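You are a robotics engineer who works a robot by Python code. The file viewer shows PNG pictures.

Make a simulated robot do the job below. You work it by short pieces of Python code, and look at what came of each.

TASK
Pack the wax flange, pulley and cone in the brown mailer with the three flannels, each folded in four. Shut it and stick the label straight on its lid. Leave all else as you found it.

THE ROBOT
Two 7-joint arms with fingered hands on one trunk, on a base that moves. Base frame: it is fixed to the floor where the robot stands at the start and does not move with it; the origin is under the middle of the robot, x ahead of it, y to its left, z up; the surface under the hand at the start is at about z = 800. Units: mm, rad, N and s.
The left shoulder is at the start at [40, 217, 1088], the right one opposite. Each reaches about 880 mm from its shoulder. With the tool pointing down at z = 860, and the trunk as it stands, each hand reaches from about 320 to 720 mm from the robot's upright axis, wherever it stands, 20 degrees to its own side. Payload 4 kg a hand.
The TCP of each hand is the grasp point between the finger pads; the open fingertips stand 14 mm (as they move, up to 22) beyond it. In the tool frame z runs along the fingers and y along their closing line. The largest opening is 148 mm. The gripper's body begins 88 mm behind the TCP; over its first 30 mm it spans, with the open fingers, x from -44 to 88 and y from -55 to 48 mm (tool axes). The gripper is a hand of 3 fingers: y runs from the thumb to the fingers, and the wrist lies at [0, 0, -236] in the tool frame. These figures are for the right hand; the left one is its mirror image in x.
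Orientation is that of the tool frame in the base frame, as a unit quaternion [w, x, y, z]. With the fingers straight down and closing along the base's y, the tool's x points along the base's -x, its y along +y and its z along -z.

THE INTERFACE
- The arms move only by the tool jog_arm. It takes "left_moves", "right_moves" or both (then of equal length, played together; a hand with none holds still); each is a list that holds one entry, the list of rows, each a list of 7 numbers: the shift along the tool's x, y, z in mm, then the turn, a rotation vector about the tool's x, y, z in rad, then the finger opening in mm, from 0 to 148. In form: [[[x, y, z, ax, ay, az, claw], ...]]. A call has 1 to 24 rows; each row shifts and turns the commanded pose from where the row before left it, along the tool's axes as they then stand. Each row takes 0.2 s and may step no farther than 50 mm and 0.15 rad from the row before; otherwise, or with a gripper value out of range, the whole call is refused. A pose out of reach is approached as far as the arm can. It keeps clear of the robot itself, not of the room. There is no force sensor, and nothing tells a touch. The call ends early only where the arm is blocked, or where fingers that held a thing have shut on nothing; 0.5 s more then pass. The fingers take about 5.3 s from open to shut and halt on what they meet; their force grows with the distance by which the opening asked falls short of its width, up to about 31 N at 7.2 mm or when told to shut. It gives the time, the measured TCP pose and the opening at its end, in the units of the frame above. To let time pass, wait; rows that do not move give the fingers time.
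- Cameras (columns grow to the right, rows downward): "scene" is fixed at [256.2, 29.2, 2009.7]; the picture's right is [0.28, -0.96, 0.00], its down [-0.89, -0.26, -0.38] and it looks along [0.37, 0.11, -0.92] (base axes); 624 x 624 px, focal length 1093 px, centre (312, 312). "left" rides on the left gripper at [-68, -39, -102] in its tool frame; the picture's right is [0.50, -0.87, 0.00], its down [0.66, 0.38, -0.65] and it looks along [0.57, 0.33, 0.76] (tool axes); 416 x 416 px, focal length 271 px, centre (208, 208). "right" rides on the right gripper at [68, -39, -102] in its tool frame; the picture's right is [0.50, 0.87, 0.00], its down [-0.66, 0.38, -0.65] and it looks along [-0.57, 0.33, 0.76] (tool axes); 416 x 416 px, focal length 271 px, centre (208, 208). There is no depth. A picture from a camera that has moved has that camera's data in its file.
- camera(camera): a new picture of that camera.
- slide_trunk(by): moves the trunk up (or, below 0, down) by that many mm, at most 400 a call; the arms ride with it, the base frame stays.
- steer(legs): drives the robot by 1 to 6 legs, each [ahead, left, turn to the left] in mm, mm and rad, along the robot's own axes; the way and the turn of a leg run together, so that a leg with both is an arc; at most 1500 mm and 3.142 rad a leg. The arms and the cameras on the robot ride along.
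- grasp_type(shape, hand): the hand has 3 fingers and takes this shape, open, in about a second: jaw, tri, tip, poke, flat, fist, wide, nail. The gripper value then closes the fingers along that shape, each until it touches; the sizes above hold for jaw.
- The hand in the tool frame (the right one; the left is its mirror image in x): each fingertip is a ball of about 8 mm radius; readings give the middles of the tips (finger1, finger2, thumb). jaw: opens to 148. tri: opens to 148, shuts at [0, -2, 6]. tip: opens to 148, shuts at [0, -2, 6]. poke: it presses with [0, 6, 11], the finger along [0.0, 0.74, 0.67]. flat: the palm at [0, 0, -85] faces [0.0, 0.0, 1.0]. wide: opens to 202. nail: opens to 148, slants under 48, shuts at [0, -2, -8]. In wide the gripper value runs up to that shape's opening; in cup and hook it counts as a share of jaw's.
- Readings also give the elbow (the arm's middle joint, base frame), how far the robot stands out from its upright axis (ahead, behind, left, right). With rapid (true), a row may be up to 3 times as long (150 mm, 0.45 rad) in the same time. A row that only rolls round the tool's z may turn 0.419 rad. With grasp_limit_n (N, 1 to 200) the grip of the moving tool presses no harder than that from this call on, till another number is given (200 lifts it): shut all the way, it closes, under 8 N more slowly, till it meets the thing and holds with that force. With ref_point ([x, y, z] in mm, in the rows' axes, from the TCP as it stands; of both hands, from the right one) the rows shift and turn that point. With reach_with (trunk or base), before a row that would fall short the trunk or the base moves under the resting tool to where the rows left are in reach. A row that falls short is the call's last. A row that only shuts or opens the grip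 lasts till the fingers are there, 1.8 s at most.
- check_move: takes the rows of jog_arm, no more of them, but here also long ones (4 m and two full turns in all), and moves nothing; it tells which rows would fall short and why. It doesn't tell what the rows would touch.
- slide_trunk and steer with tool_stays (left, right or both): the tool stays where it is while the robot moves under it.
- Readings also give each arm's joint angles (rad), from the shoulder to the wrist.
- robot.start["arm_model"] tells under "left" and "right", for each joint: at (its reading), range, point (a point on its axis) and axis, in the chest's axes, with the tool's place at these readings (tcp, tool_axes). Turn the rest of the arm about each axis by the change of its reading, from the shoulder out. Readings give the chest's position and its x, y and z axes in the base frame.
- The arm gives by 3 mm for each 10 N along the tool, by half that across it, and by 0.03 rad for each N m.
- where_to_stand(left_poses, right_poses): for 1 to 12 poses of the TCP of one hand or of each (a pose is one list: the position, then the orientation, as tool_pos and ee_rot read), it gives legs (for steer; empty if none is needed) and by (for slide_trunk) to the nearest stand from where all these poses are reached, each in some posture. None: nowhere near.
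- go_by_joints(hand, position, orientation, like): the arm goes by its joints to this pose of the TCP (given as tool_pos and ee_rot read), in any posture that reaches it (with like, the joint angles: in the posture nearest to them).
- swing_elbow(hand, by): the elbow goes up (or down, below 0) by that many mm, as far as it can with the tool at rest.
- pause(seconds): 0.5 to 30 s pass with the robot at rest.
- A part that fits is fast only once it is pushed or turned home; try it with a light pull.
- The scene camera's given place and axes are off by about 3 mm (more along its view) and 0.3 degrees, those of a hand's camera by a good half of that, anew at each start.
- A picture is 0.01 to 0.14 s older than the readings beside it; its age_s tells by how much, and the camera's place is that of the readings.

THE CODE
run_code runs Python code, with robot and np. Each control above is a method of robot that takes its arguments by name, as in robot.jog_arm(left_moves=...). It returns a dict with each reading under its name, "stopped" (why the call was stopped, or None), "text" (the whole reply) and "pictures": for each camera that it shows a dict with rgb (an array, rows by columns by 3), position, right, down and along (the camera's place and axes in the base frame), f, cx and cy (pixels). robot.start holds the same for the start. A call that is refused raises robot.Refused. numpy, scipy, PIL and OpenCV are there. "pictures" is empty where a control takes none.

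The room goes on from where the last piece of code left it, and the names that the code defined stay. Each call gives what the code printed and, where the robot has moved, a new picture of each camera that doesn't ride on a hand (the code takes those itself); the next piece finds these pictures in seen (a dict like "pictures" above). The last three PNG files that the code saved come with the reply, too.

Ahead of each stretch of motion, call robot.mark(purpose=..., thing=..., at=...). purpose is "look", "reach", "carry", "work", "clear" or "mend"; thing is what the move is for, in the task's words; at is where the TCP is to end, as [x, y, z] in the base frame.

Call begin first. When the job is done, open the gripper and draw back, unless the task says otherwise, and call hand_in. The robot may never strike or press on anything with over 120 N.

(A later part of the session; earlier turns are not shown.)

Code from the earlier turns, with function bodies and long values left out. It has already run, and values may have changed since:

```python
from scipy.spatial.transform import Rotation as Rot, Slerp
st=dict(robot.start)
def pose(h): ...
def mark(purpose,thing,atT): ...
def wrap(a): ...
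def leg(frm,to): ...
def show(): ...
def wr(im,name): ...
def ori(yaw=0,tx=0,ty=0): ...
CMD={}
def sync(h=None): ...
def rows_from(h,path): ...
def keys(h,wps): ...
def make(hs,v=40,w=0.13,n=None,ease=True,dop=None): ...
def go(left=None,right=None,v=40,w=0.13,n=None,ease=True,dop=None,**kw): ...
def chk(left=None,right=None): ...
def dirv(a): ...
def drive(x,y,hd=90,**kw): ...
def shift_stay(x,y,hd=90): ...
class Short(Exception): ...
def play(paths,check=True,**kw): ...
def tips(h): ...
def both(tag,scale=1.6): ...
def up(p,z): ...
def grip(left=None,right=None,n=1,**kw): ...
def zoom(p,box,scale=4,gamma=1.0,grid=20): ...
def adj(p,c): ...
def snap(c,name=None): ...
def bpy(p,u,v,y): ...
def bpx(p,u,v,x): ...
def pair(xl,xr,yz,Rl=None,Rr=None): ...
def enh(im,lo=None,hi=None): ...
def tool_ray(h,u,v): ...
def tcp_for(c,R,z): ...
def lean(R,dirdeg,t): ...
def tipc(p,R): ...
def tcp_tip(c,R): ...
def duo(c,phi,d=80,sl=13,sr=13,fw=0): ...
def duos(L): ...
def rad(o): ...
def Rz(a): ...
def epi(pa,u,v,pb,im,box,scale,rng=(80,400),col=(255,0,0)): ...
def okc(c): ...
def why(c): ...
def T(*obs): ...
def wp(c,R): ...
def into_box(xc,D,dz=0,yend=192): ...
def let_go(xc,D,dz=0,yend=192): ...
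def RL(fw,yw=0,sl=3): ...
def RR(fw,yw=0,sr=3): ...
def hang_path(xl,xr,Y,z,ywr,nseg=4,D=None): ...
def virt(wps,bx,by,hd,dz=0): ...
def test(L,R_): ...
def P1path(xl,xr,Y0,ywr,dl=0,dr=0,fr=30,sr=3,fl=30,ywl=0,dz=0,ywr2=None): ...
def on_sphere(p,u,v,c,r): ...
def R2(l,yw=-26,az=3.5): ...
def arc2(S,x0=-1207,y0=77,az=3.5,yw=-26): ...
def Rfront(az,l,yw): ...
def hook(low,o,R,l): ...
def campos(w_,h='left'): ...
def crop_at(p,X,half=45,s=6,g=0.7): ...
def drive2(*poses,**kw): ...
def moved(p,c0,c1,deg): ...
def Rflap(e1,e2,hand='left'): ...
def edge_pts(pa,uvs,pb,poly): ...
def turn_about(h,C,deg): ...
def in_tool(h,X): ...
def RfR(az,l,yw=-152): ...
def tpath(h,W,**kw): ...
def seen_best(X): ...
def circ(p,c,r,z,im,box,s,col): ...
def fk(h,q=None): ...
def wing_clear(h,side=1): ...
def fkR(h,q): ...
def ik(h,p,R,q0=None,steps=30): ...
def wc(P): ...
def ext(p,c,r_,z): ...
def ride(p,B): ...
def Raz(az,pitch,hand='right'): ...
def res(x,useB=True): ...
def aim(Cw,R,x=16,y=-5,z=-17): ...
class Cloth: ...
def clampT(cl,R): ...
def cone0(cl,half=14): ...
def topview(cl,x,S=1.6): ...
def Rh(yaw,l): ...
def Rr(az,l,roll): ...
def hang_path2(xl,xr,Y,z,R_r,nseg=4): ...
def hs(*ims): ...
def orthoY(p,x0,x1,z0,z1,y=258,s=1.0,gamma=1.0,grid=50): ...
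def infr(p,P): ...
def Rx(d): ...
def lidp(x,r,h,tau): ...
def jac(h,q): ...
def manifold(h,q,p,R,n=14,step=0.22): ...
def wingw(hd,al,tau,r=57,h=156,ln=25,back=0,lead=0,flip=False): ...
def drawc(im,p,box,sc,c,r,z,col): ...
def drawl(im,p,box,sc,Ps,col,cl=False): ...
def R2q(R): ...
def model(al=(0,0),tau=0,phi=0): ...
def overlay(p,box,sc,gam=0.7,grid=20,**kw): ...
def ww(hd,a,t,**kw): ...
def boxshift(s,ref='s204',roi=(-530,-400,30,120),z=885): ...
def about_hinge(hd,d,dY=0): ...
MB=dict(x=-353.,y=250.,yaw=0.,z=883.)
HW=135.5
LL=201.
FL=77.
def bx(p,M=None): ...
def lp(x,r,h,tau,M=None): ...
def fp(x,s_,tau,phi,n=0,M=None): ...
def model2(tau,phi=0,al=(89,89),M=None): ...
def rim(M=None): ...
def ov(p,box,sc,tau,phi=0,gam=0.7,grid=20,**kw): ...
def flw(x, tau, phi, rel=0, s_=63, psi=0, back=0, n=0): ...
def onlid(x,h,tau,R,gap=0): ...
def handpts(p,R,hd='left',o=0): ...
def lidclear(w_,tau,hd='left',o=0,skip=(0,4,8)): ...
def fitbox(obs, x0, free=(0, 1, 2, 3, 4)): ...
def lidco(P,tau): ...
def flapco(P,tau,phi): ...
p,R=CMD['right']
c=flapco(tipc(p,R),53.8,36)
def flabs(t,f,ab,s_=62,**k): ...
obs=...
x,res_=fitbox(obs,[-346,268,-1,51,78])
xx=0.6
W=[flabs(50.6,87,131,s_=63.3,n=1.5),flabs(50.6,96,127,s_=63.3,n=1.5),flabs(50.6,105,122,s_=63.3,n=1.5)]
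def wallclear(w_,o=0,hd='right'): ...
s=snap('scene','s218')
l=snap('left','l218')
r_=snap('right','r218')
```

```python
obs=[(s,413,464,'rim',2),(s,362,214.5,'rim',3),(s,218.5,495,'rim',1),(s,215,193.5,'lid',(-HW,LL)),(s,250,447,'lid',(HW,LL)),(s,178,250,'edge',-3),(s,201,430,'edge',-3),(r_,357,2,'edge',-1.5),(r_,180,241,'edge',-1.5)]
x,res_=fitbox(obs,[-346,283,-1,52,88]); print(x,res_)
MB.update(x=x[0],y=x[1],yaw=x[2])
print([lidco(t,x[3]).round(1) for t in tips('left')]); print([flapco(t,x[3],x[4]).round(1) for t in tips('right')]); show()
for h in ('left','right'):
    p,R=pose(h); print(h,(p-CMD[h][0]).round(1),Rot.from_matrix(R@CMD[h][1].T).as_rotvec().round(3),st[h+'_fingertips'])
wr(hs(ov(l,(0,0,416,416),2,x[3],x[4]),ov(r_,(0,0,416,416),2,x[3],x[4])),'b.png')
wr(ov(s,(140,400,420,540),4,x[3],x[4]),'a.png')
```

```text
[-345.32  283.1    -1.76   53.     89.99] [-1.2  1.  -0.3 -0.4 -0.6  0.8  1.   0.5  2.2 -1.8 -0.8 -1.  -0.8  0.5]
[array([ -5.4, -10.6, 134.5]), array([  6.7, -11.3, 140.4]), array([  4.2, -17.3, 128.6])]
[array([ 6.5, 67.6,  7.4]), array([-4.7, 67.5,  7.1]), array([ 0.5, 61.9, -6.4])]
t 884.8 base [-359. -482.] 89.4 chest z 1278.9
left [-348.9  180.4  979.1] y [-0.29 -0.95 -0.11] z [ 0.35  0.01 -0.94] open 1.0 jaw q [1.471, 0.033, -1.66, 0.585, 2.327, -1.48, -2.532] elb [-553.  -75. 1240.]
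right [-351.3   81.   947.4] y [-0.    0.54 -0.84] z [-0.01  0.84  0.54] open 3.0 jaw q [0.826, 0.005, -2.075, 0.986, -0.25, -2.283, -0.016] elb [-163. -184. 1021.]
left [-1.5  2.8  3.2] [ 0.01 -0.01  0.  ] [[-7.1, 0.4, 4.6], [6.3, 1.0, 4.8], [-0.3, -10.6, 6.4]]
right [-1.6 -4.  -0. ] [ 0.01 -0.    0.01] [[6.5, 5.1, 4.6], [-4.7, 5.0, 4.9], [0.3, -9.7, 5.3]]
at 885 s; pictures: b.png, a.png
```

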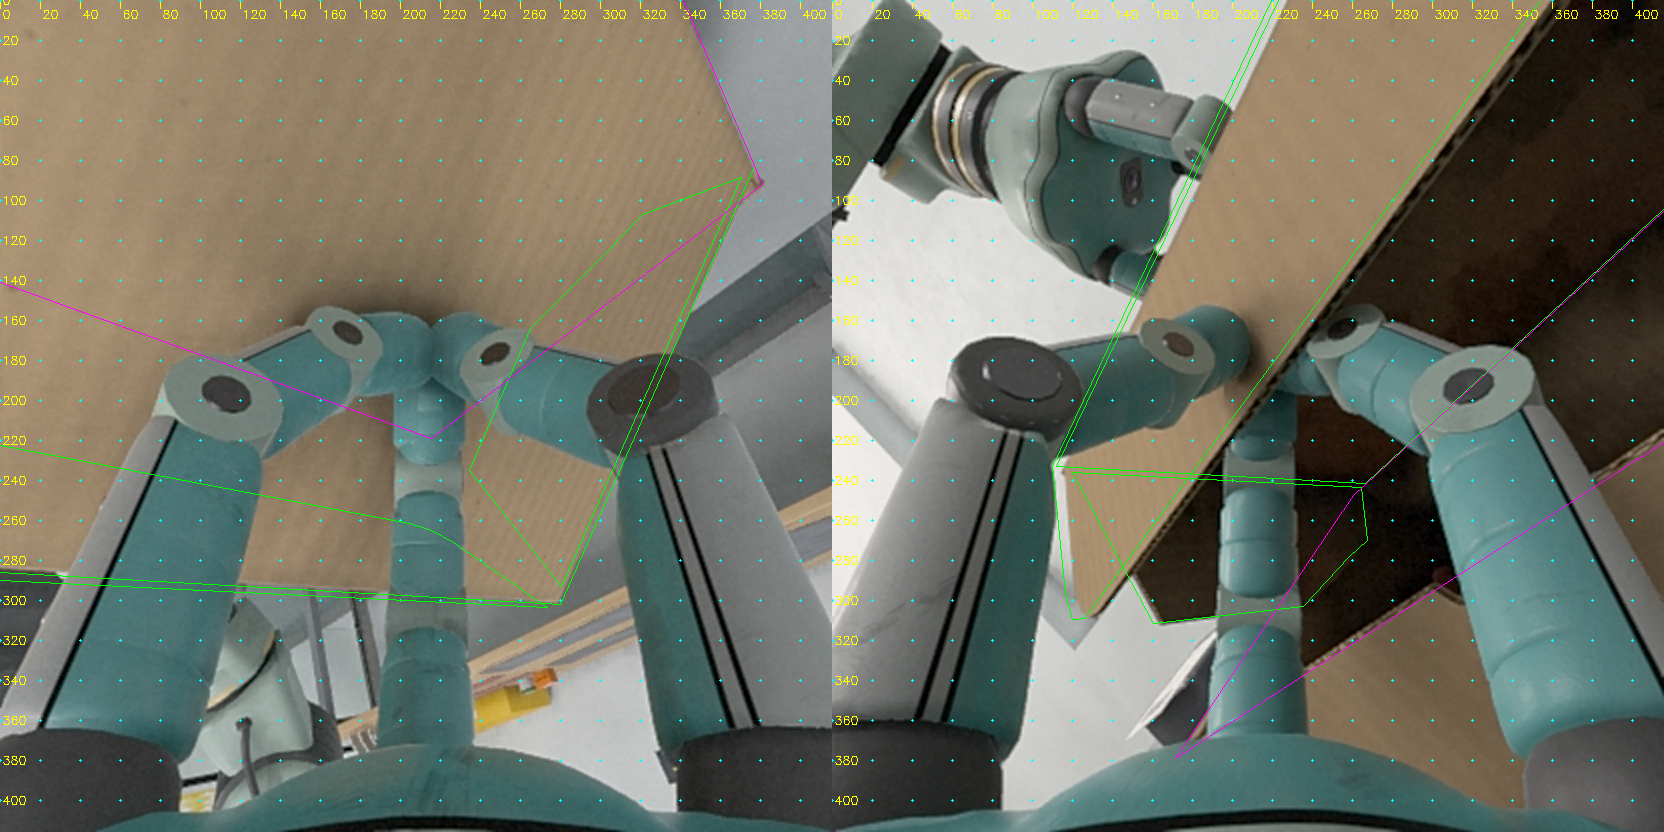

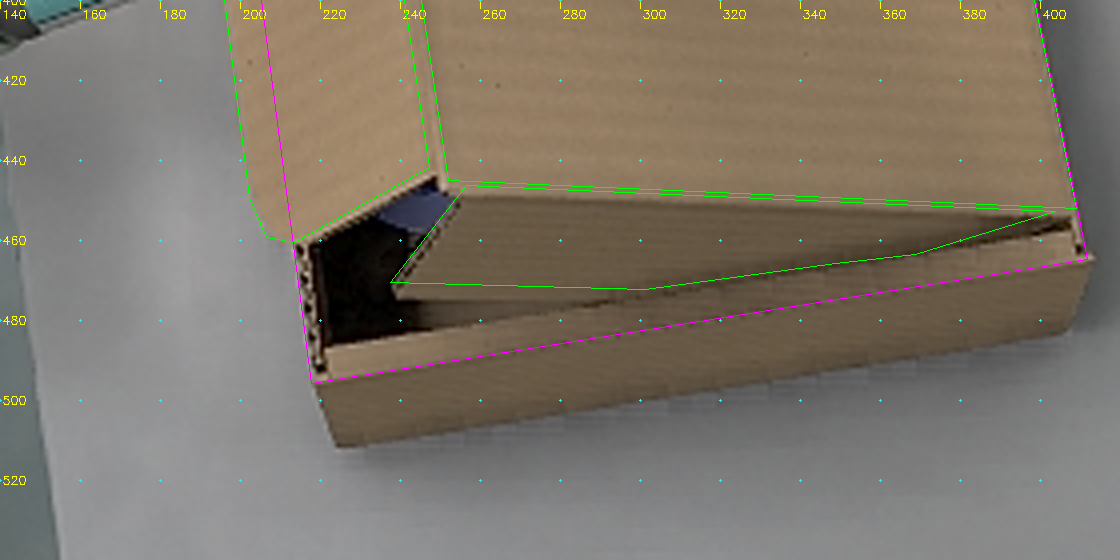

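```python
def thumbw(t,f,ab,s_,n,o,x=0.5):
    R=Rx(ab)@ori(0); C=fp(x,s_,t,f,n); return (C-R@np.array([0,-8.3-o/2,5.6]),R,o)
p,R=CMD['right']; print(flapco(p+R@np.array([0.3,-9.7,5.3]),53,90))
c=flapco(p+R@np.array([0.3,-9.7,5.3]),53,90); x_t,s0,n0=c
W=[thumbw(53,93.5,118,s0-0.7,n0-0.7,12,x_t),thumbw(53,97,111,s0-1.5,n0-1.5,24,x_t),thumbw(53,101,98,s0-2.5,n0-1.5,29,x_t),thumbw(53,105,84,s0-3.5,n0-1.5,29,x_t)]
print([wallclear(w_,w_[2]) for w_ in W],test(None,W))
mark('work',"mailer's front flap",W[-1][0])
go(right=W,v=7,w=0.06,dop=4.5,ease=False)
s=snap('scene','s219'); l=snap('left','l219'); r_=snap('right','r219')
wr(ov(s,(60,160,440,540),2.5,53,104),'a.png')
wr(hs(ov(l,(0,0,416,416),2,53,104),ov(r_,(0,0,416,416),2,53,104)),'b.png')
for h in ('left','right'):
    p,R=pose(h); print(h,(p-CMD[h][0]).round(1),st[h+'_fingertips'])
```

```text
[ 2.01 59.34 -3.15]
[6, 4, 13, 18] (True, [])
right at [-349.9   88.2  933. ] err [-0.9 -1.2  1.2] rot err [0.006, -0.001, -0.002] open 28.4
left [-0.7  1.5  0.7] [[-6.7, 1.2, 5.1], [6.0, 2.9, 4.9], [0.1, -8.3, 4.0]]
right [-0.9 -1.2  1.2] [[18.8, 12.2, 6.6], [-20.0, 10.6, 6.8], [-0.4, -20.6, 5.5]]
at 888 s; pictures: scene, a.png, b.png
```

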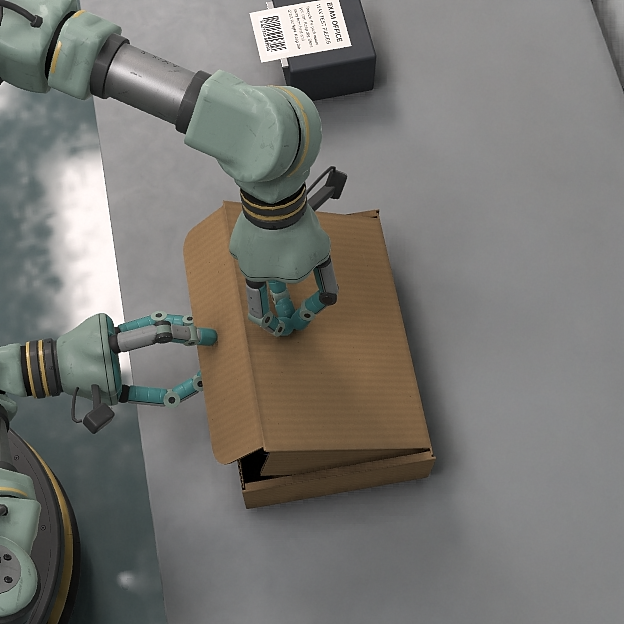

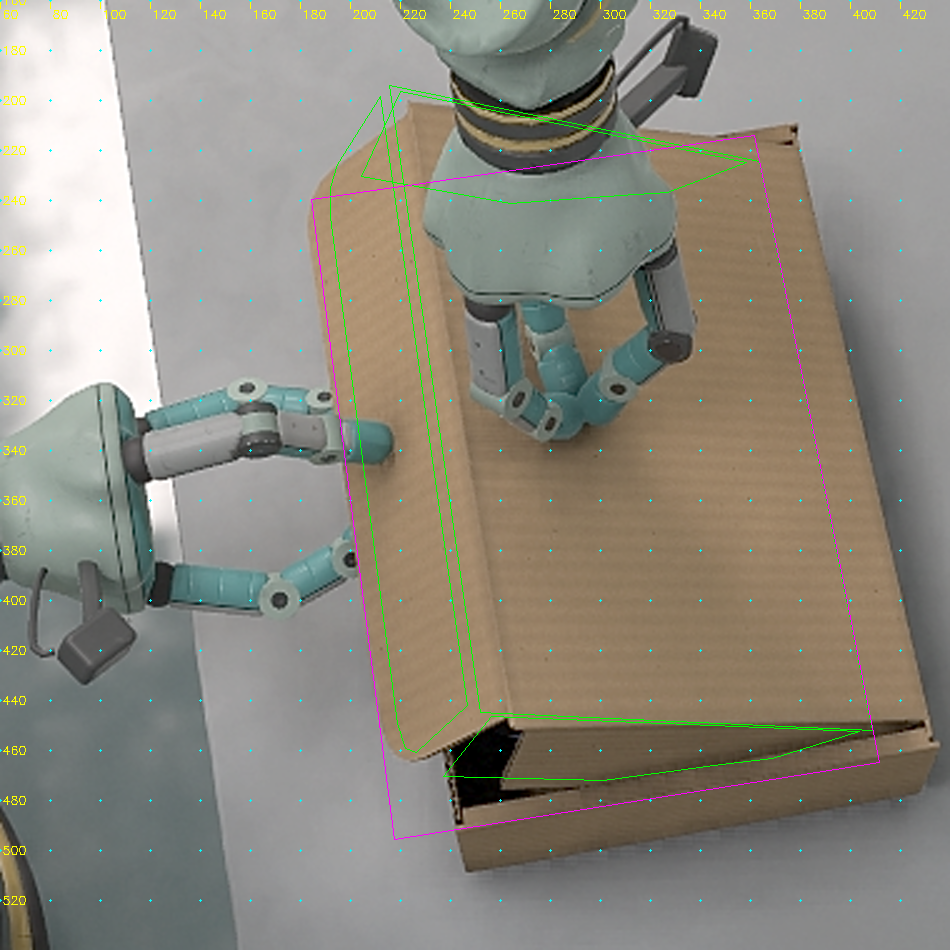

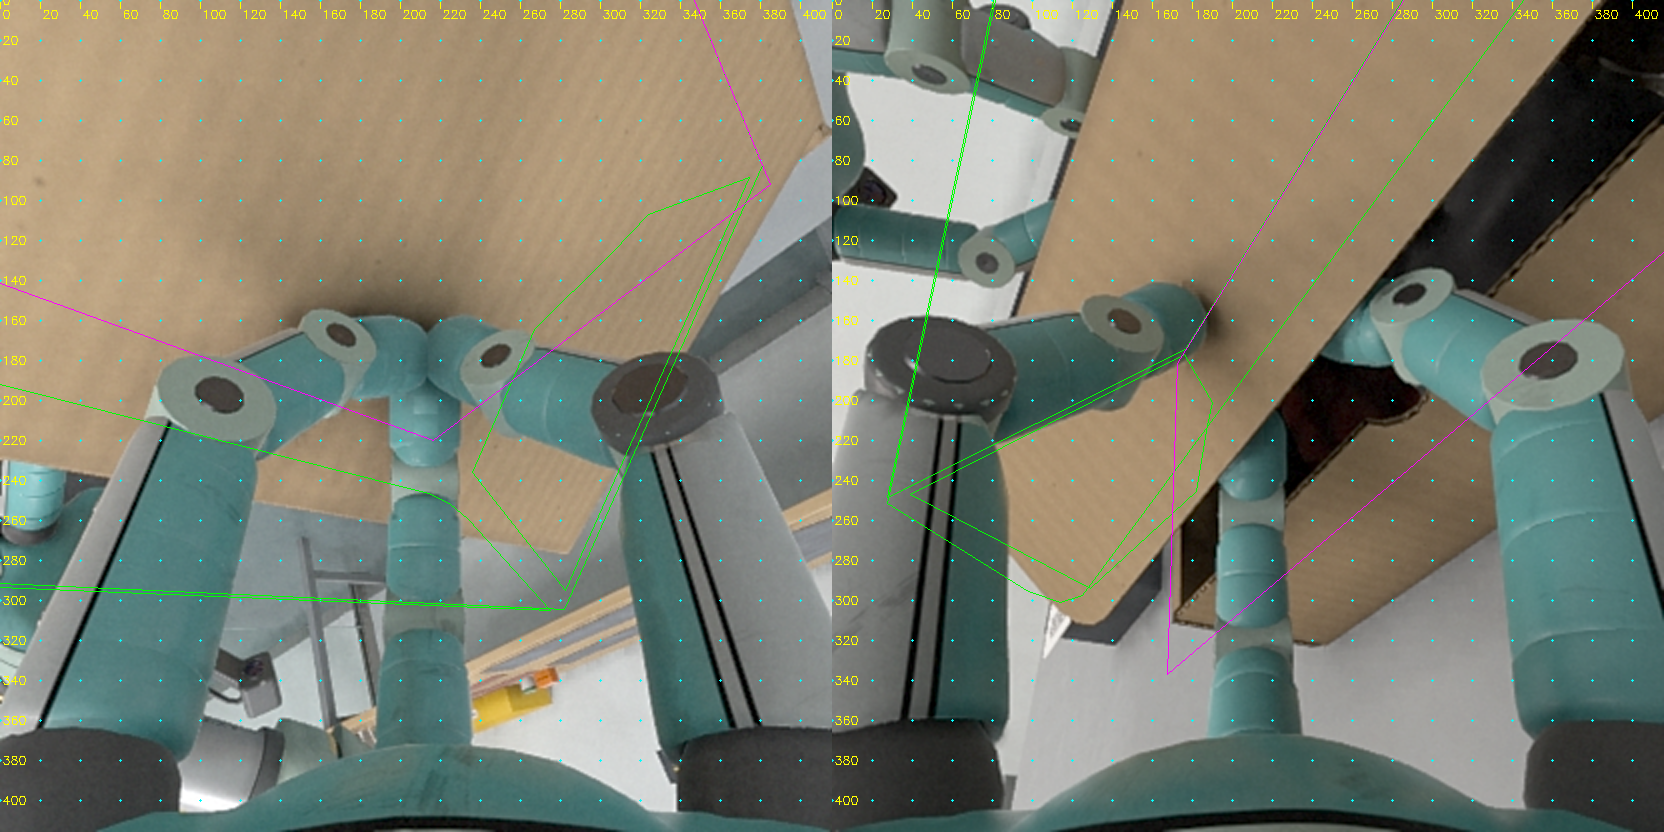

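```python
obs=[(s,435.5,457.5,'rim',2),(s,379,210,'rim',3),(s,242,491,'rim',1),(s,223,201,'lid',(-HW,LL)),(s,264,451,'lid',(HW,LL)),(s,184,252,'edge',-3),(s,210,435,'edge',-3),(r_,374,2,'edge',-3),(r_,178,255,'edge',-3),(l,283,277,'lid',(HW,LL))]
x,res_=fitbox(obs,[-346,305,-1,58,78]); print(x,res_)
MB.update(x=x[0],y=x[1],yaw=x[2])
print([lidco(t,x[3]).round(1) for t in tips('left')]); print([flapco(t,x[3],x[4]).round(1) for t in tips('right')])
def corner(tau,phi,a=28,s_=42,x=0,gap=0,M=None):
    Tc=lp(x,-11-gap,LL-a,tau,M); Fc=fp(x,s_,tau,phi,-11,M); d=Tc-Fc; D=np.linalg.norm(d); o=(D-12)/0.75
    yw=(M or MB)['yaw']; dl=Rz(-yw)@d; R=Rz(yw)@Rx(np.degrees(np.arctan2(dl[2],dl[1])))@ori(0)
    return (Tc-R@np.array([0,-8-o/2,6]),R,o)
for t,f in ((50,75),(58,77),(58,112),(68,112),(72,112)):
    w_=corner(t,f); print(t,f,np.round(w_[0]),np.round(w_[1][:,2],2),round(w_[2]),wallclear(w_,w_[2]))
def stopw(M=None,dy=0,z=871,tx=12):
    M=M or MB; R=Rz(M['yaw'])@ori(0,tx,0); P=bx([0,3+17+dy,z-883],M); return wp(P,R)
for B in ((-405,-340,80),(-420,-335,78),(-400,-325,82)):
    pl=ride(CMD['left'][0],B)
    print(B,np.round(pl),test(virt([stopw(z=930),stopw()],*B),virt([corner(50,75),corner(58,112),corner(72,112),corner(72,112,M=dict(MB,y=260))],*B)))
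```

```text
[-347.76  305.72   -0.78   59.1    79.81] [-0.8  0.8 -0.7 -0.8 -0.1  1.3  1.9 -0.2  2.2 -3.2 -1.5 -0.4 -2.5  1.7  2.8  1.7]
[array([ -3.2,  -9.7, 152.3]), array([  7.6, -10.4, 159. ]), array([  5.2, -16.9, 148.4])]
[array([19.5, 75.7, 13.7]), array([-19.3,  74.6,  12.6]), array([ 0.3, 49.7, -6.4])]
50 75 [-350.  134. 1005.] [ 0.    0.08 -1.  ] 77 104
58 77 [-350.  119.  979.] [ 0.    0.24 -0.97] 76 75
58 112 [-350.  130.  966.] [ 0.01  0.58 -0.81] 62 58
68 112 [-350.  118.  934.] [ 0.01  0.71 -0.7 ] 62 24
72 112 [-350.  115.  921.] [ 0.01  0.76 -0.65] 62 10
Traceback (most recent call last):
  File "code361", line 15, in <module>
    print(B,np.round(pl),test(virt([stopw(z=930),stopw()],*B),virt([corner(50,75),corner(58,112),corner(72,112),corner(72,112,M=dict(MB,y=260))],*B)))
                         ~~~~^^^^^^^^^^^^^^^^^^^^^^^^^^^^^^^^^^^^^^^^^^^^^^^^^^^^^^^^^^^^^^^^^^^^^^^^^^^^^^^^^^^^^^^^^^^^^^^^^^^^^^^^^^^^^^^^^^^^^^^^
  File "code107", line 12, in test
    c=robot.check_move(**a); return okc(c),[(k[:5],v[:70]) for k,v in c.items() if 'fall short' in k]
Refused: give rows for one hand, or as many for the one as for the other
at 888 s; pictures: none, as the robot has not moved
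```

```python
for B in ((-405,-340,80),(-420,-335,78),(-400,-325,82),(-410,-320,78)):
    pl=ride(CMD['left'][0],B)
    print(B,np.round(pl),test(virt([stopw(z=930),stopw()],*B),None),test(None,virt([CMD['right'],corner(55,77),corner(58,112),corner(72,112),corner(72,112,M=dict(MB,y=260))],*B)))
```

```text
(-405, -340, 80) [-285.  309.  976.] (True, []) (True, [])
(-420, -335, 78) [-278.  309.  976.] (True, []) (True, [])
(-400, -325, 82) [-303.  328.  976.] (True, []) (True, [])
(-410, -320, 78) [-268.  324.  976.] (True, []) (True, [])
at 888 s; pictures: scene
```

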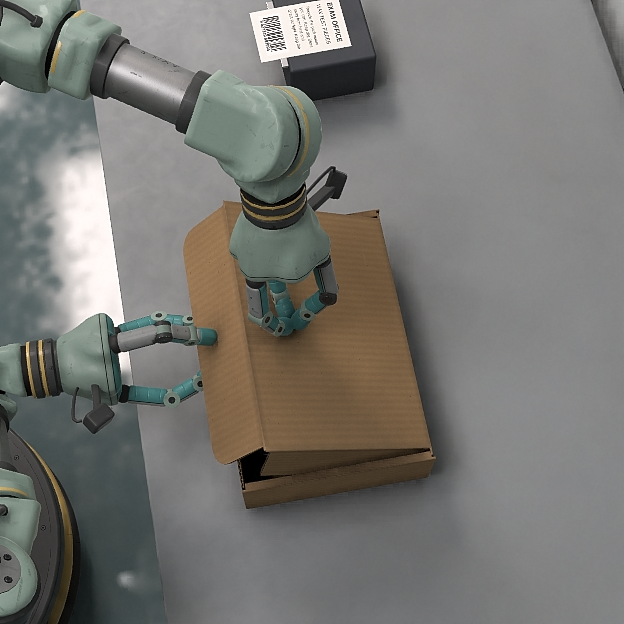

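```python
B=(-420,-333,80)
mark('mend','mailer',ride(CMD['left'][0],B))
r=drive(*B,tool_stays='right'); print(r.get('stopped')); show()
s=snap('scene','s220'); l=snap('left','l220'); r_=snap('right','r220')
wr(ov(s,(80,160,480,540),2.5,59,80),'a.png')
wr(hs(ov(l,(0,0,416,416),2,59,80),ov(r_,(0,0,416,416),2,59,80)),'b.png')
```

```text
None
t 892.2 base [-421. -335.] 79.9 chest z 1279.4
left [-301.7  315.1  976.6] y [-0.44 -0.89 -0.11] z [ 0.34 -0.05 -0.94] open 4.0 jaw q [1.466, 0.035, -1.662, 0.592, 2.325, -1.477, -2.531] elb [-546.   99. 1239.]
right [-349.7   86.2  932.8] y [ 0.   -0.11 -0.99] z [ 0.    0.99 -0.11] open 27.6 jaw q [0.866, 0.244, -2.094, 2.028, 0.131, -2.388, -0.442] elb [ -91.  -83. 1035.]
at 892 s; pictures: scene, a.png, b.png
```

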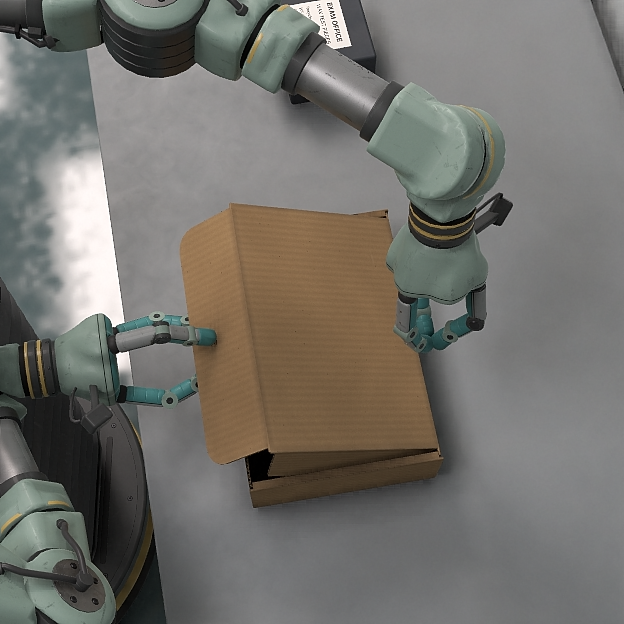

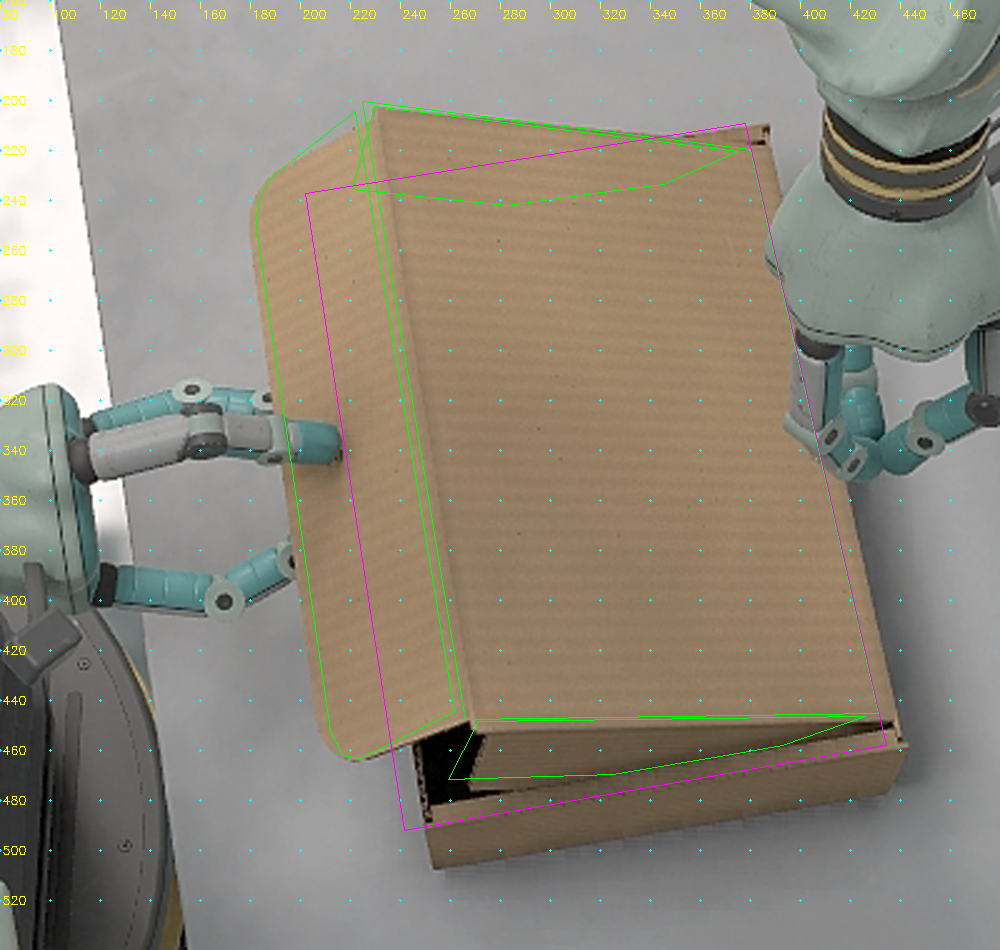

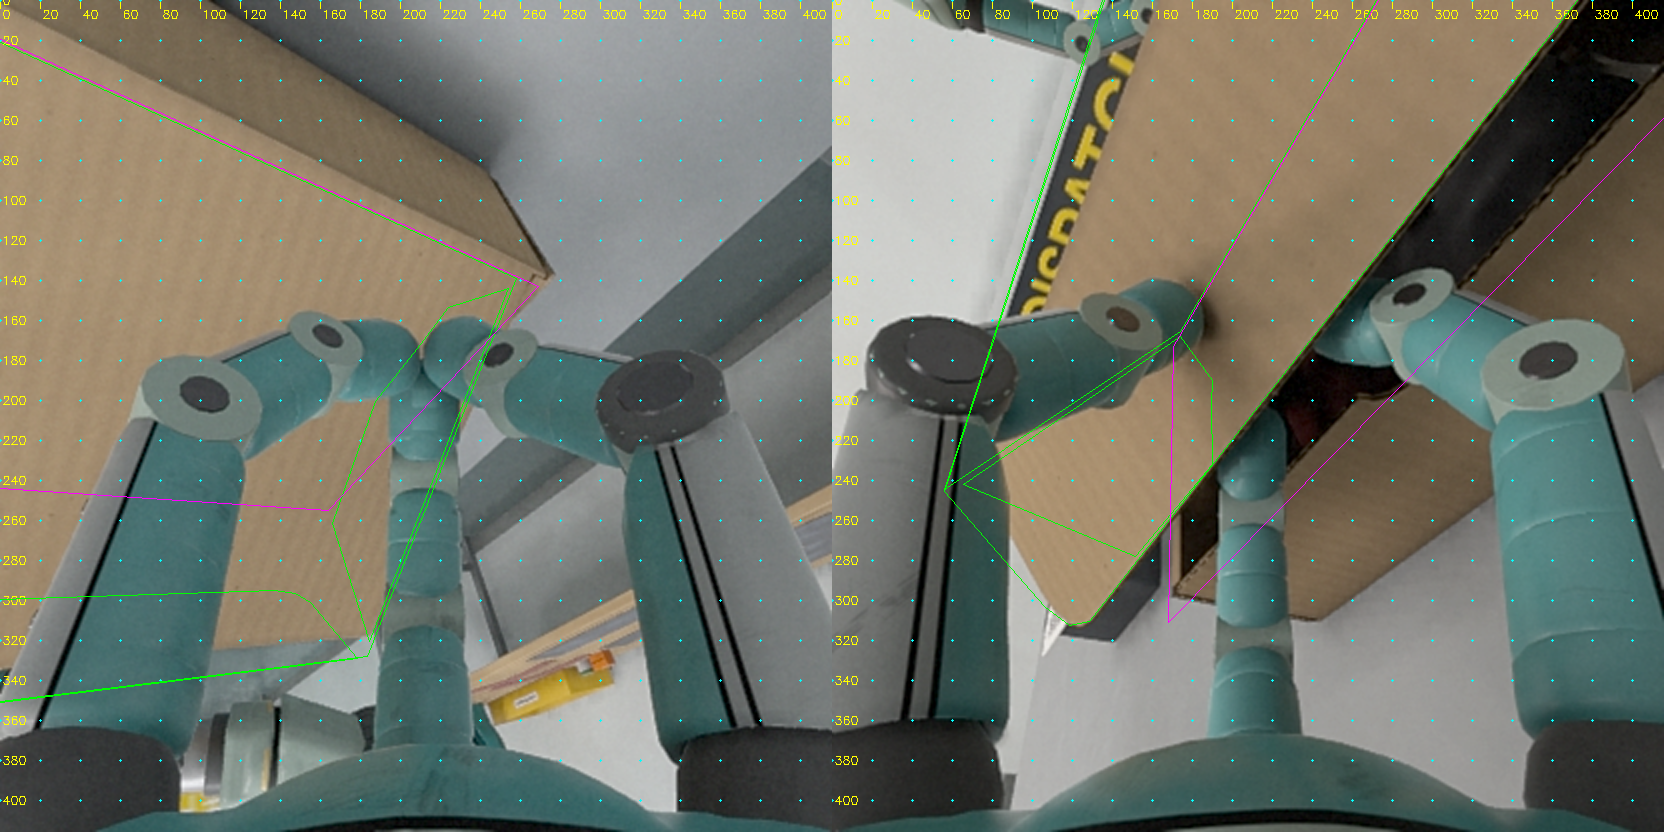

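```python
obs=[(s,443.5,458,'rim',2),(s,388,210,'rim',3),(s,250,491,'rim',1),(s,229.5,203,'lid',(-HW,LL)),(s,270,452,'lid',(HW,LL)),(s,180,252,'edge',-3),(s,206,435,'edge',-3),(r_,374,2,'edge',-3),(r_,178,247,'edge',-3),(l,277,137,'rim',2)]
x,res_=fitbox(obs,[-346,314,-1,60,70]); print(x,res_)
MB.update(x=x[0],y=x[1],yaw=x[2]); tau0,phi0=x[3],x[4]
def segd(q,A,B):
    q=np.array(q[1:]);A=np.array(A[1:]);B=np.array(B[1:]); t=np.clip((q-A)@(B-A)/((B-A)@(B-A)),0,1); return np.linalg.norm(q-A-t*(B-A))
def boxclear(w_,hd,tau,phi,M=None):
    o=w_[2] if len(w_)>2 else 0
    S=[(lp(0,-1.5,0,tau,M),lp(0,-1.5,LL,tau,M)),(fp(0,0,tau,phi,-1.5,M),fp(0,FL,tau,phi,-1.5,M)),(bx([0,1.5,0],M),bx([0,1.5,-83],M)),(bx([0,-201.5,2],M),bx([0,-201.5,-83],M))]
    return [round(min(segd(q,*sg)-r-1.5 for q,r in handpts(w_[0],w_[1],hd,o))) for sg in S]
p,R=CMD['right']; M1=dict(MB)
e=corner(tau0,phi0,s_=47,gap=5); e=(e[0]+[0,-3,3],e[1],e[2]+6)
WR=[(p+[0,-32,2],R,30),(np.array([-349,60,975.]),Rx(58)@ori(0),48),(np.array([-349,98,1003.]),Rx(28)@ori(0),72),e]
pl,Rl_=CMD['left']; Rs=stopw()[1]; sl=Slerp([0,1],Rot.from_matrix([Rl_,Rs]))
WL=[(np.array([-315,328,965.]),sl(0.3).as_matrix(),0),(np.array([-335,342,935.]),sl(0.7).as_matrix(),0),stopw(dy=10,z=895)+(0,),stopw(dy=8)+(0,)]
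P=make({'left':WL,'right':WR},v=22,dop=8)
for a,b in zip(P['left'],P['right']): print(np.round(a[0]),boxclear(a,'left',tau0,phi0),np.round(b[0]),round(b[2]),boxclear(b,'right',tau0,phi0))
print(test(WL,WR))
```

```text
[-345.54  314.92   -1.13   61.52   68.03] [-0.7  0.9 -0.7 -0.6 -0.   0.7  1.4  1.   0.9 -1.9 -0.1 -0.5  0.3 -1.1 -0.   0. ]
[-309.  323.  971.] [62, 135, 70, 200] [-350.   64.  933.] 30 [62, 3, 241, 48]
[-316.  329.  963.] [59, 142, 64, 203] [-350.   54.  935.] 31 [70, 11, 251, 57]
[-323.  335.  955.] [54, 147, 57, 204] [-350.   55.  944.] 36 [64, 11, 253, 63]
[-329.  339.  946.] [48, 153, 50, 205] [-349.   57.  959.] 42 [56, 15, 253, 72]
[-334.  342.  936.] [41, 157, 42, 204] [-349.   60.  974.] 47 [51, 24, 252, 82]
[-339.  342.  927.] [33, 159, 34, 202] [-349.   66.  984.] 54 [44, 30, 247, 89]
[-343.  343.  917.] [26, 162, 26, 200] [-349.   78.  994.] 61 [36, 32, 236, 93]
[-346.  343.  908.] [19, 163, 20, 197] [-349.   91. 1001.] 67 [31, 31, 223, 97]
[-346.  343.  899.] [12, 161, 13, 194] [-349.  100. 1003.] 74 [28, 28, 211, 97]
[-346.  342.  891.] [5, 159, 6, 192] [-349.  106.  997.] 82 [23, 24, 198, 91]
[-346.  342.  883.] [0, 157, 0, 190] [-349.  112.  986.] 89 [17, 14, 183, 80]
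[-346.  341.  877.] [-2, 156, -2, 188] [-349.  116.  974.] 95 [8, 4, 168, 69]
(False, [('left ', 'row 2, 3, 4 (row 2: the arm is stretched; short by 17.0 mm and 0.087 r'), ('right', "row 1 (row 1: the arm would meet the robot's body; short by 13.0 mm an")])
at 892 s; pictures: scene
```

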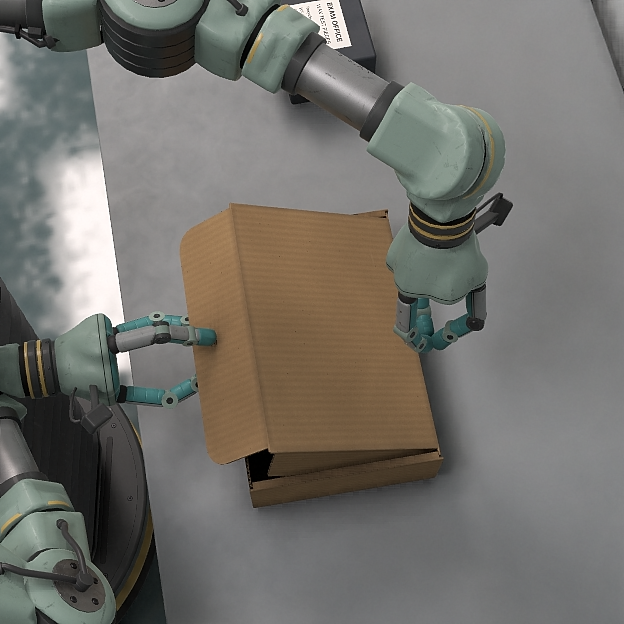

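```python
def stopw(M=None,dy=0,z=875,x=-8):
    M=M or MB; R=Rz(M['yaw'])@ori(-30,33,3); P=bx([x,3+26+dy,z-883],M); return wp(P,R)
print([flapco(t,tau0,phi0).round(1) for t in tips('right')])
xx=-3.5
e=corner(tau0,phi0,s_=47,gap=5,x=xx); e=(e[0]+[0,-3,2],e[1],e[2]+5)
WR=[thumbw(tau0,phi0,76,50,-15,42,xx),thumbw(tau0,phi0,52,36,-22,60,xx),thumbw(tau0,phi0,25,4,-27,80,xx),e]
Rs=stopw()[1]; sl=Slerp([0,1],Rot.from_matrix([Rl_,Rs]))
WL=[(np.array([-320,326,960.]),sl(0.3).as_matrix(),0),(np.array([-345,342,930.]),sl(0.7).as_matrix(),0),stopw(dy=3,z=897)+(0,),stopw(dy=3)+(0,)]
P=make({'left':WL,'right':WR},v=22,dop=7)
for a,b in zip(P['left'],P['right']): print(np.round(a[0]),boxclear(a,'left',tau0,phi0),np.round(b[0]),round(b[2]),boxclear(b,'right',tau0,phi0))
print(test(WL,WR))
```

```text
[array([19. , 73.3, 15.8]), array([-19.8,  72.6,  14.4]), array([ 0. , 49.6, -8.8])]
[-310.  320.  970.] [60, 130, 69, 196] [-352.   82.  932.] 34 [44, 0, 223, 34]
[-318.  325.  962.] [56, 132, 62, 194] [-353.   79.  931.] 41 [44, 2, 228, 36]
[-327.  331.  953.] [50, 135, 53, 192] [-353.   75.  933.] 46 [43, 4, 229, 40]
[-336.  337.  943.] [44, 140, 45, 191] [-353.   71.  938.] 52 [40, 5, 229, 48]
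[-344.  341.  932.] [38, 143, 38, 190] [-353.   69.  944.] 58 [36, 6, 229, 56]
[-349.  343.  923.] [31, 145, 32, 186] [-353.   69.  954.] 65 [29, 10, 226, 65]
[-354.  344.  915.] [26, 146, 26, 184] [-353.   70.  969.] 71 [24, 17, 226, 78]
[-357.  345.  907.] [21, 148, 21, 181] [-353.   71.  980.] 77 [21, 19, 223, 89]
[-357.  345.  898.] [15, 150, 16, 178] [-353.   75.  981.] 83 [14, 12, 215, 91]
[-357.  345.  888.] [7, 152, 10, 175] [-353.   94.  978.] 89 [1, 2, 193, 80]
[-357.  345.  879.] [-1, 154, 1, 173] [-353.  116.  973.] 94 [6, 3, 168, 68]
(True, [])
at 892 s; pictures: scene
```

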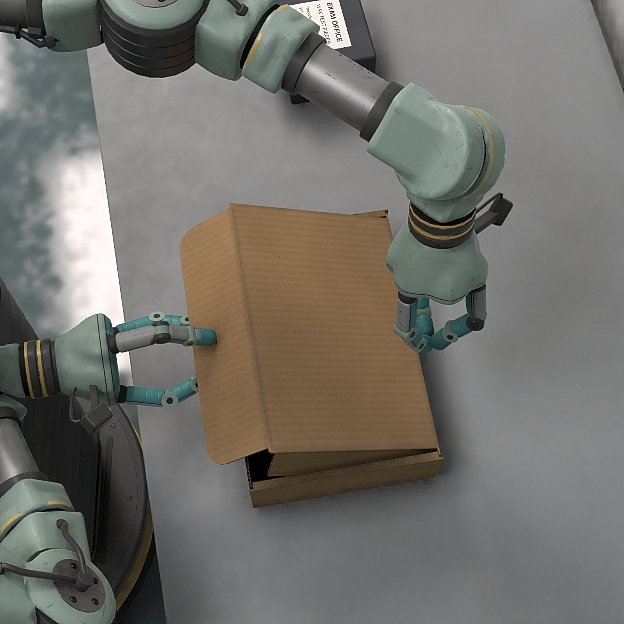

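```python
WR=[thumbw(tau0,phi0,76,51,-17,42,xx),thumbw(tau0,phi0,52,38,-26,60,xx),thumbw(tau0,phi0,30,10,-36,78,xx),thumbw(tau0,phi0,16,-12,-36,92,xx)]
WL[-2]=stopw(dy=5,z=897)+(0,); WL[-1]=stopw(dy=5)+(0,)
mark('reach',"mailer's back wall and flap",WL[-1][0])
go(left=WL,right=WR,v=22,dop=6,grasp_limit_n=25)
s=snap('scene','s221'); l=snap('left','l221'); r_=snap('right','r221')
wr(ov(s,(80,160,480,540),2.5,tau0,phi0),'a.png')
wr(hs(ov(l,(0,0,416,416),2,tau0,phi0),ov(r_,(0,0,416,416),2,tau0,phi0)),'b.png')
```

```text
left at [-357.5  347.2  877.6] err [-0.5  0.  -1.8] rot err [-0.0, -0.002, -0.006] open 3.6
right at [-352.7   71.2 1004.7] err [0.1 0.3 0. ] rot err [-0.002, 0.001, 0.0] open 91.0
at 895 s; pictures: scene, a.png, b.png
```

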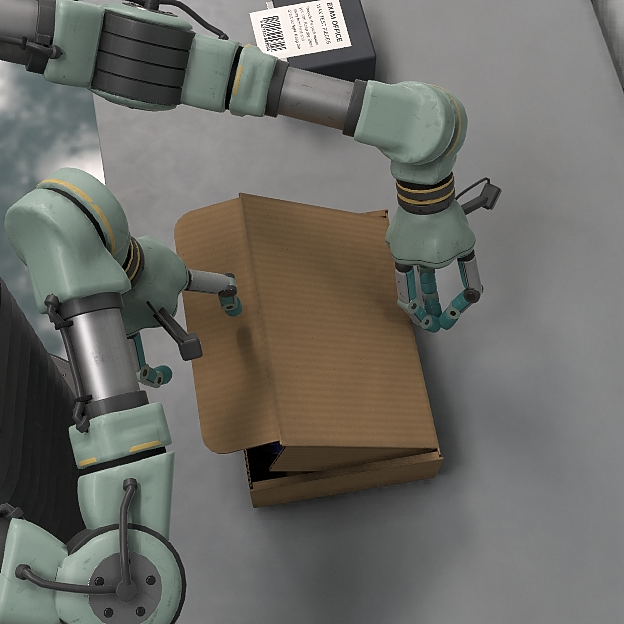

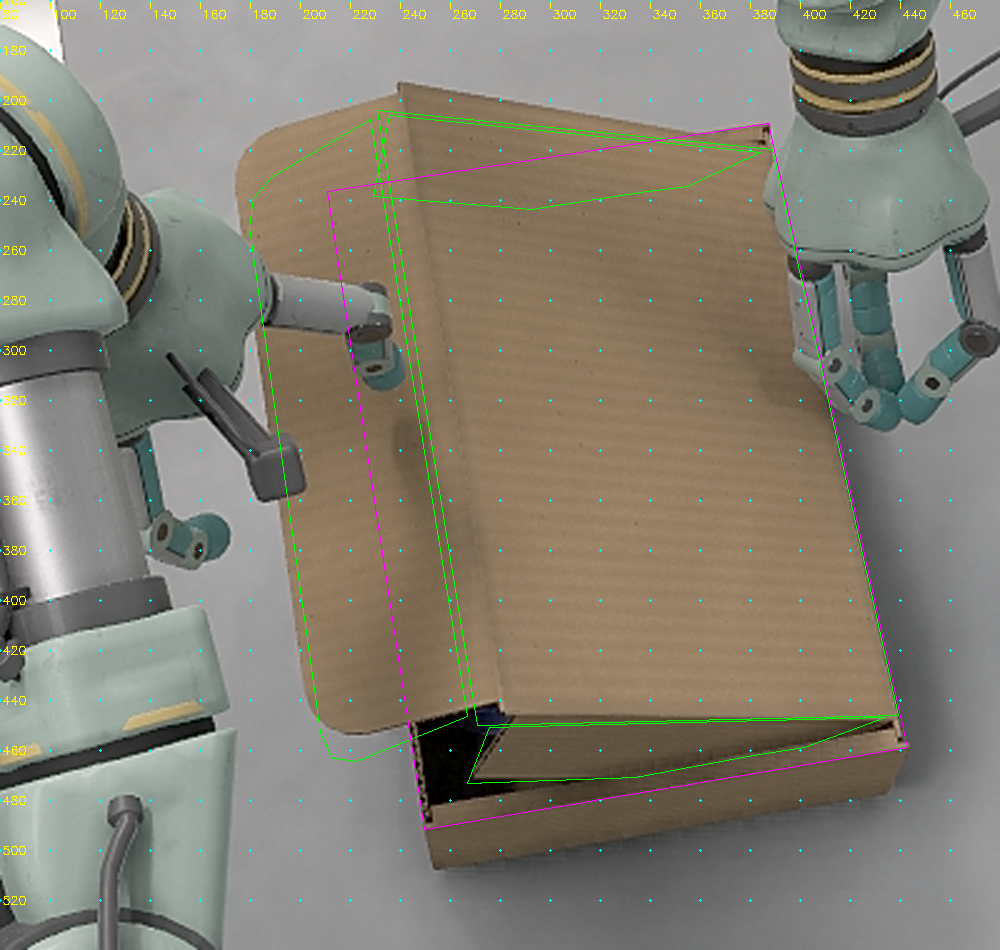

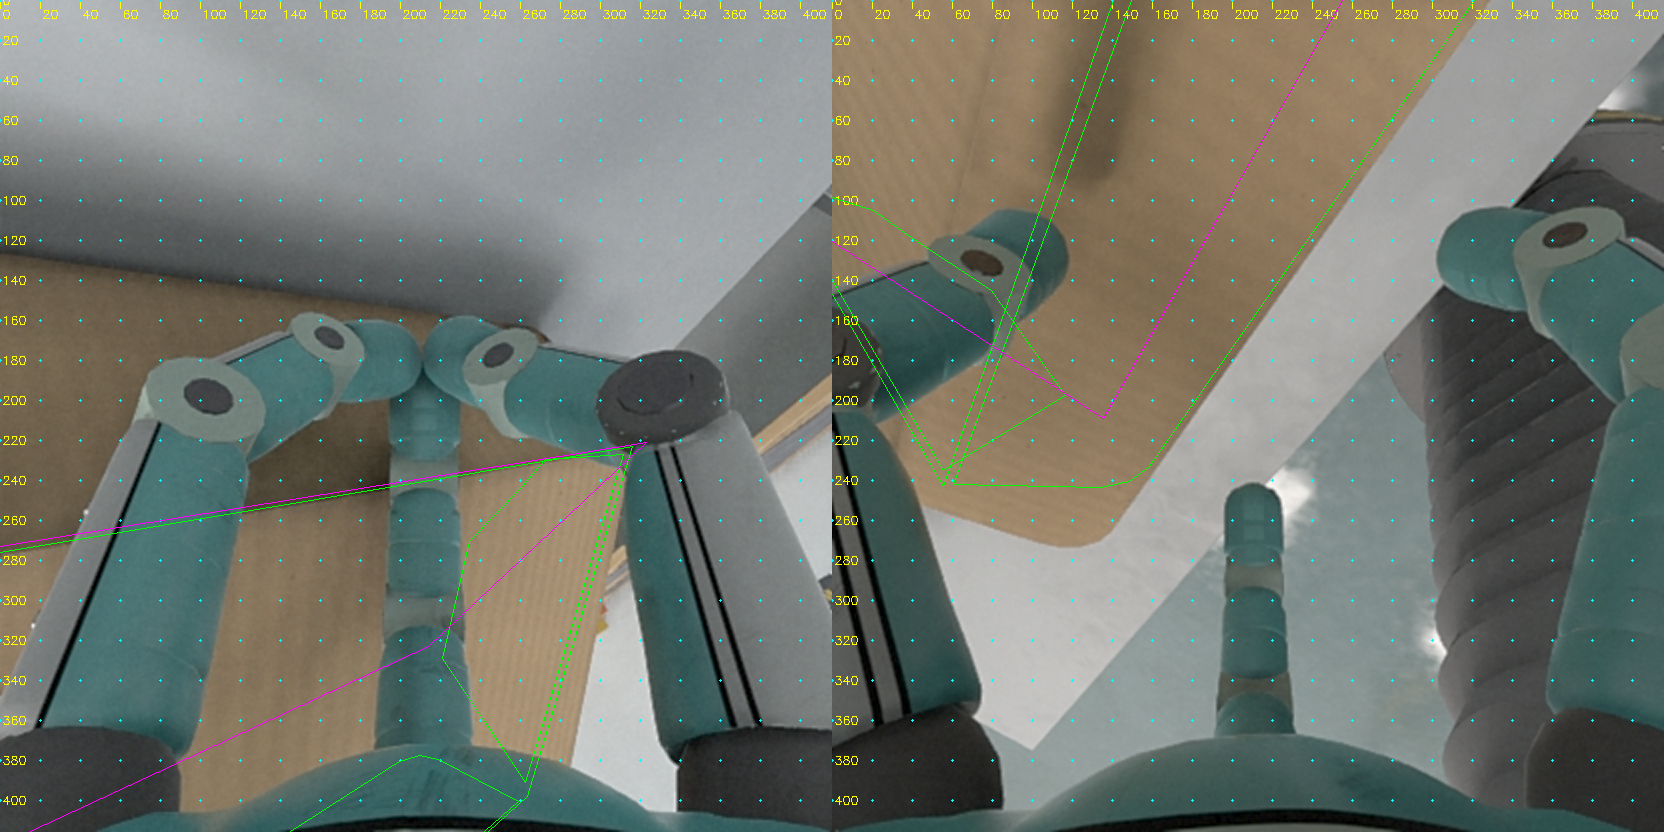

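```python
obs=[(s,443.5,458,'rim',2),(s,388,210,'rim',3),(s,250,491,'rim',1),(s,239.5,193,'lid',(-HW,LL)),(s,281.5,445,'lid',(HW,LL)),(s,175,240,'edge',-3),(s,200,425,'edge',-3),(r_,327,2,'edge',-3),(r_,160,238,'edge',-3)]
x,res_=fitbox(obs,[-346,314,-1,51,52]); print(x,res_)
MB.update(x=x[0],y=x[1],yaw=x[2]); tau0,phi0=x[3],x[4]
def fingw(t,f,s_,ab,o,x=0,n=-11,M=None):
    R=Rz((M or MB)['yaw'])@Rx(ab)@ori(0); C=fp(x,s_,t,f,n,M); return (C-R@np.array([0,4+o/4,6]),R,o)
M2=dict(MB,y=MB['y']-4)
ce=corner(55,112,x=-5,M=M2); print(np.round(ce[0]),ce[2],np.degrees(np.arctan2(ce[1][1,2],-ce[1][2,2])))
WR=[fingw(tau0,phi0,62,22,76,-5,n=-24),fingw(tau0,phi0+3,58,25,68,-5),fingw(52,68,55,27,64,-5,M=M2),fingw(53,82,51,29,62,-5,M=M2),fingw(54,97,47,31,62,-5,M=M2),ce]
WL=[stopw(dy=3)+(0,),stopw(dy=-2)+(0,),stopw(M2,dy=-3)+(0,),stopw(M2,dy=-4)+(0,),stopw(M2,dy=-5)+(0,),stopw(M2,dy=-5)+(0,)]
for w_,(t,f) in zip(WR,[(tau0,phi0),(tau0,phi0+3),(52,68),(53,82),(54,97),(55,112)]): print(np.round(w_[0]),boxclear(w_,'right',t,f,M2))
print(test(WL,WR))
mark('work',"mailer's front flap",ce[0])
go(left=WL,right=WR,v=9,w=0.06,dop=5)
s=snap('scene','s222'); l=snap('left','l222'); r_=snap('right','r222')
wr(ov(s,(80,160,480,540),2.5,55,108,M=M2),'a.png')
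wr(hs(ov(l,(0,0,416,416),2,55,108,M=M2),ov(r_,(0,0,416,416),2,55,108,M=M2)),'b.png')
```

```text
[-345.8   315.28   -1.13   55.9    54.54] [-0.4  0.6 -0.5 -0.8  0.3  0.4  0.6  1.8 -0.  -1.7 -0.   0.6 -0.5  0.4]
[-354.  140.  975.] 62.05915960404253 32.42973343182183
[-355.  102. 1011.] [16, 11, 208, 105]
[-355.  108.  997.] [3, -2, 198, 90]
[-355.  115. 1003.] [-2, -2, 199, 95]
[-355.  121.  990.] [-7, -2, 187, 81]
[-354.  130.  981.] [-6, -1, 175, 71]
[-354.  140.  975.] [-1, -1, 165, 67]
(True, [])
left at [-358.3  333.3  880.3] err [-0.9 -0.2  0.9] rot err [0.001, -0.004, -0.002] open 4.4
right at [-354.8  138.8  975.6] err [-0.6 -1.   0.2] rot err [-0.003, 0.005, 0.009] open 66.8
at 898 s; pictures: scene, a.png, b.png
```

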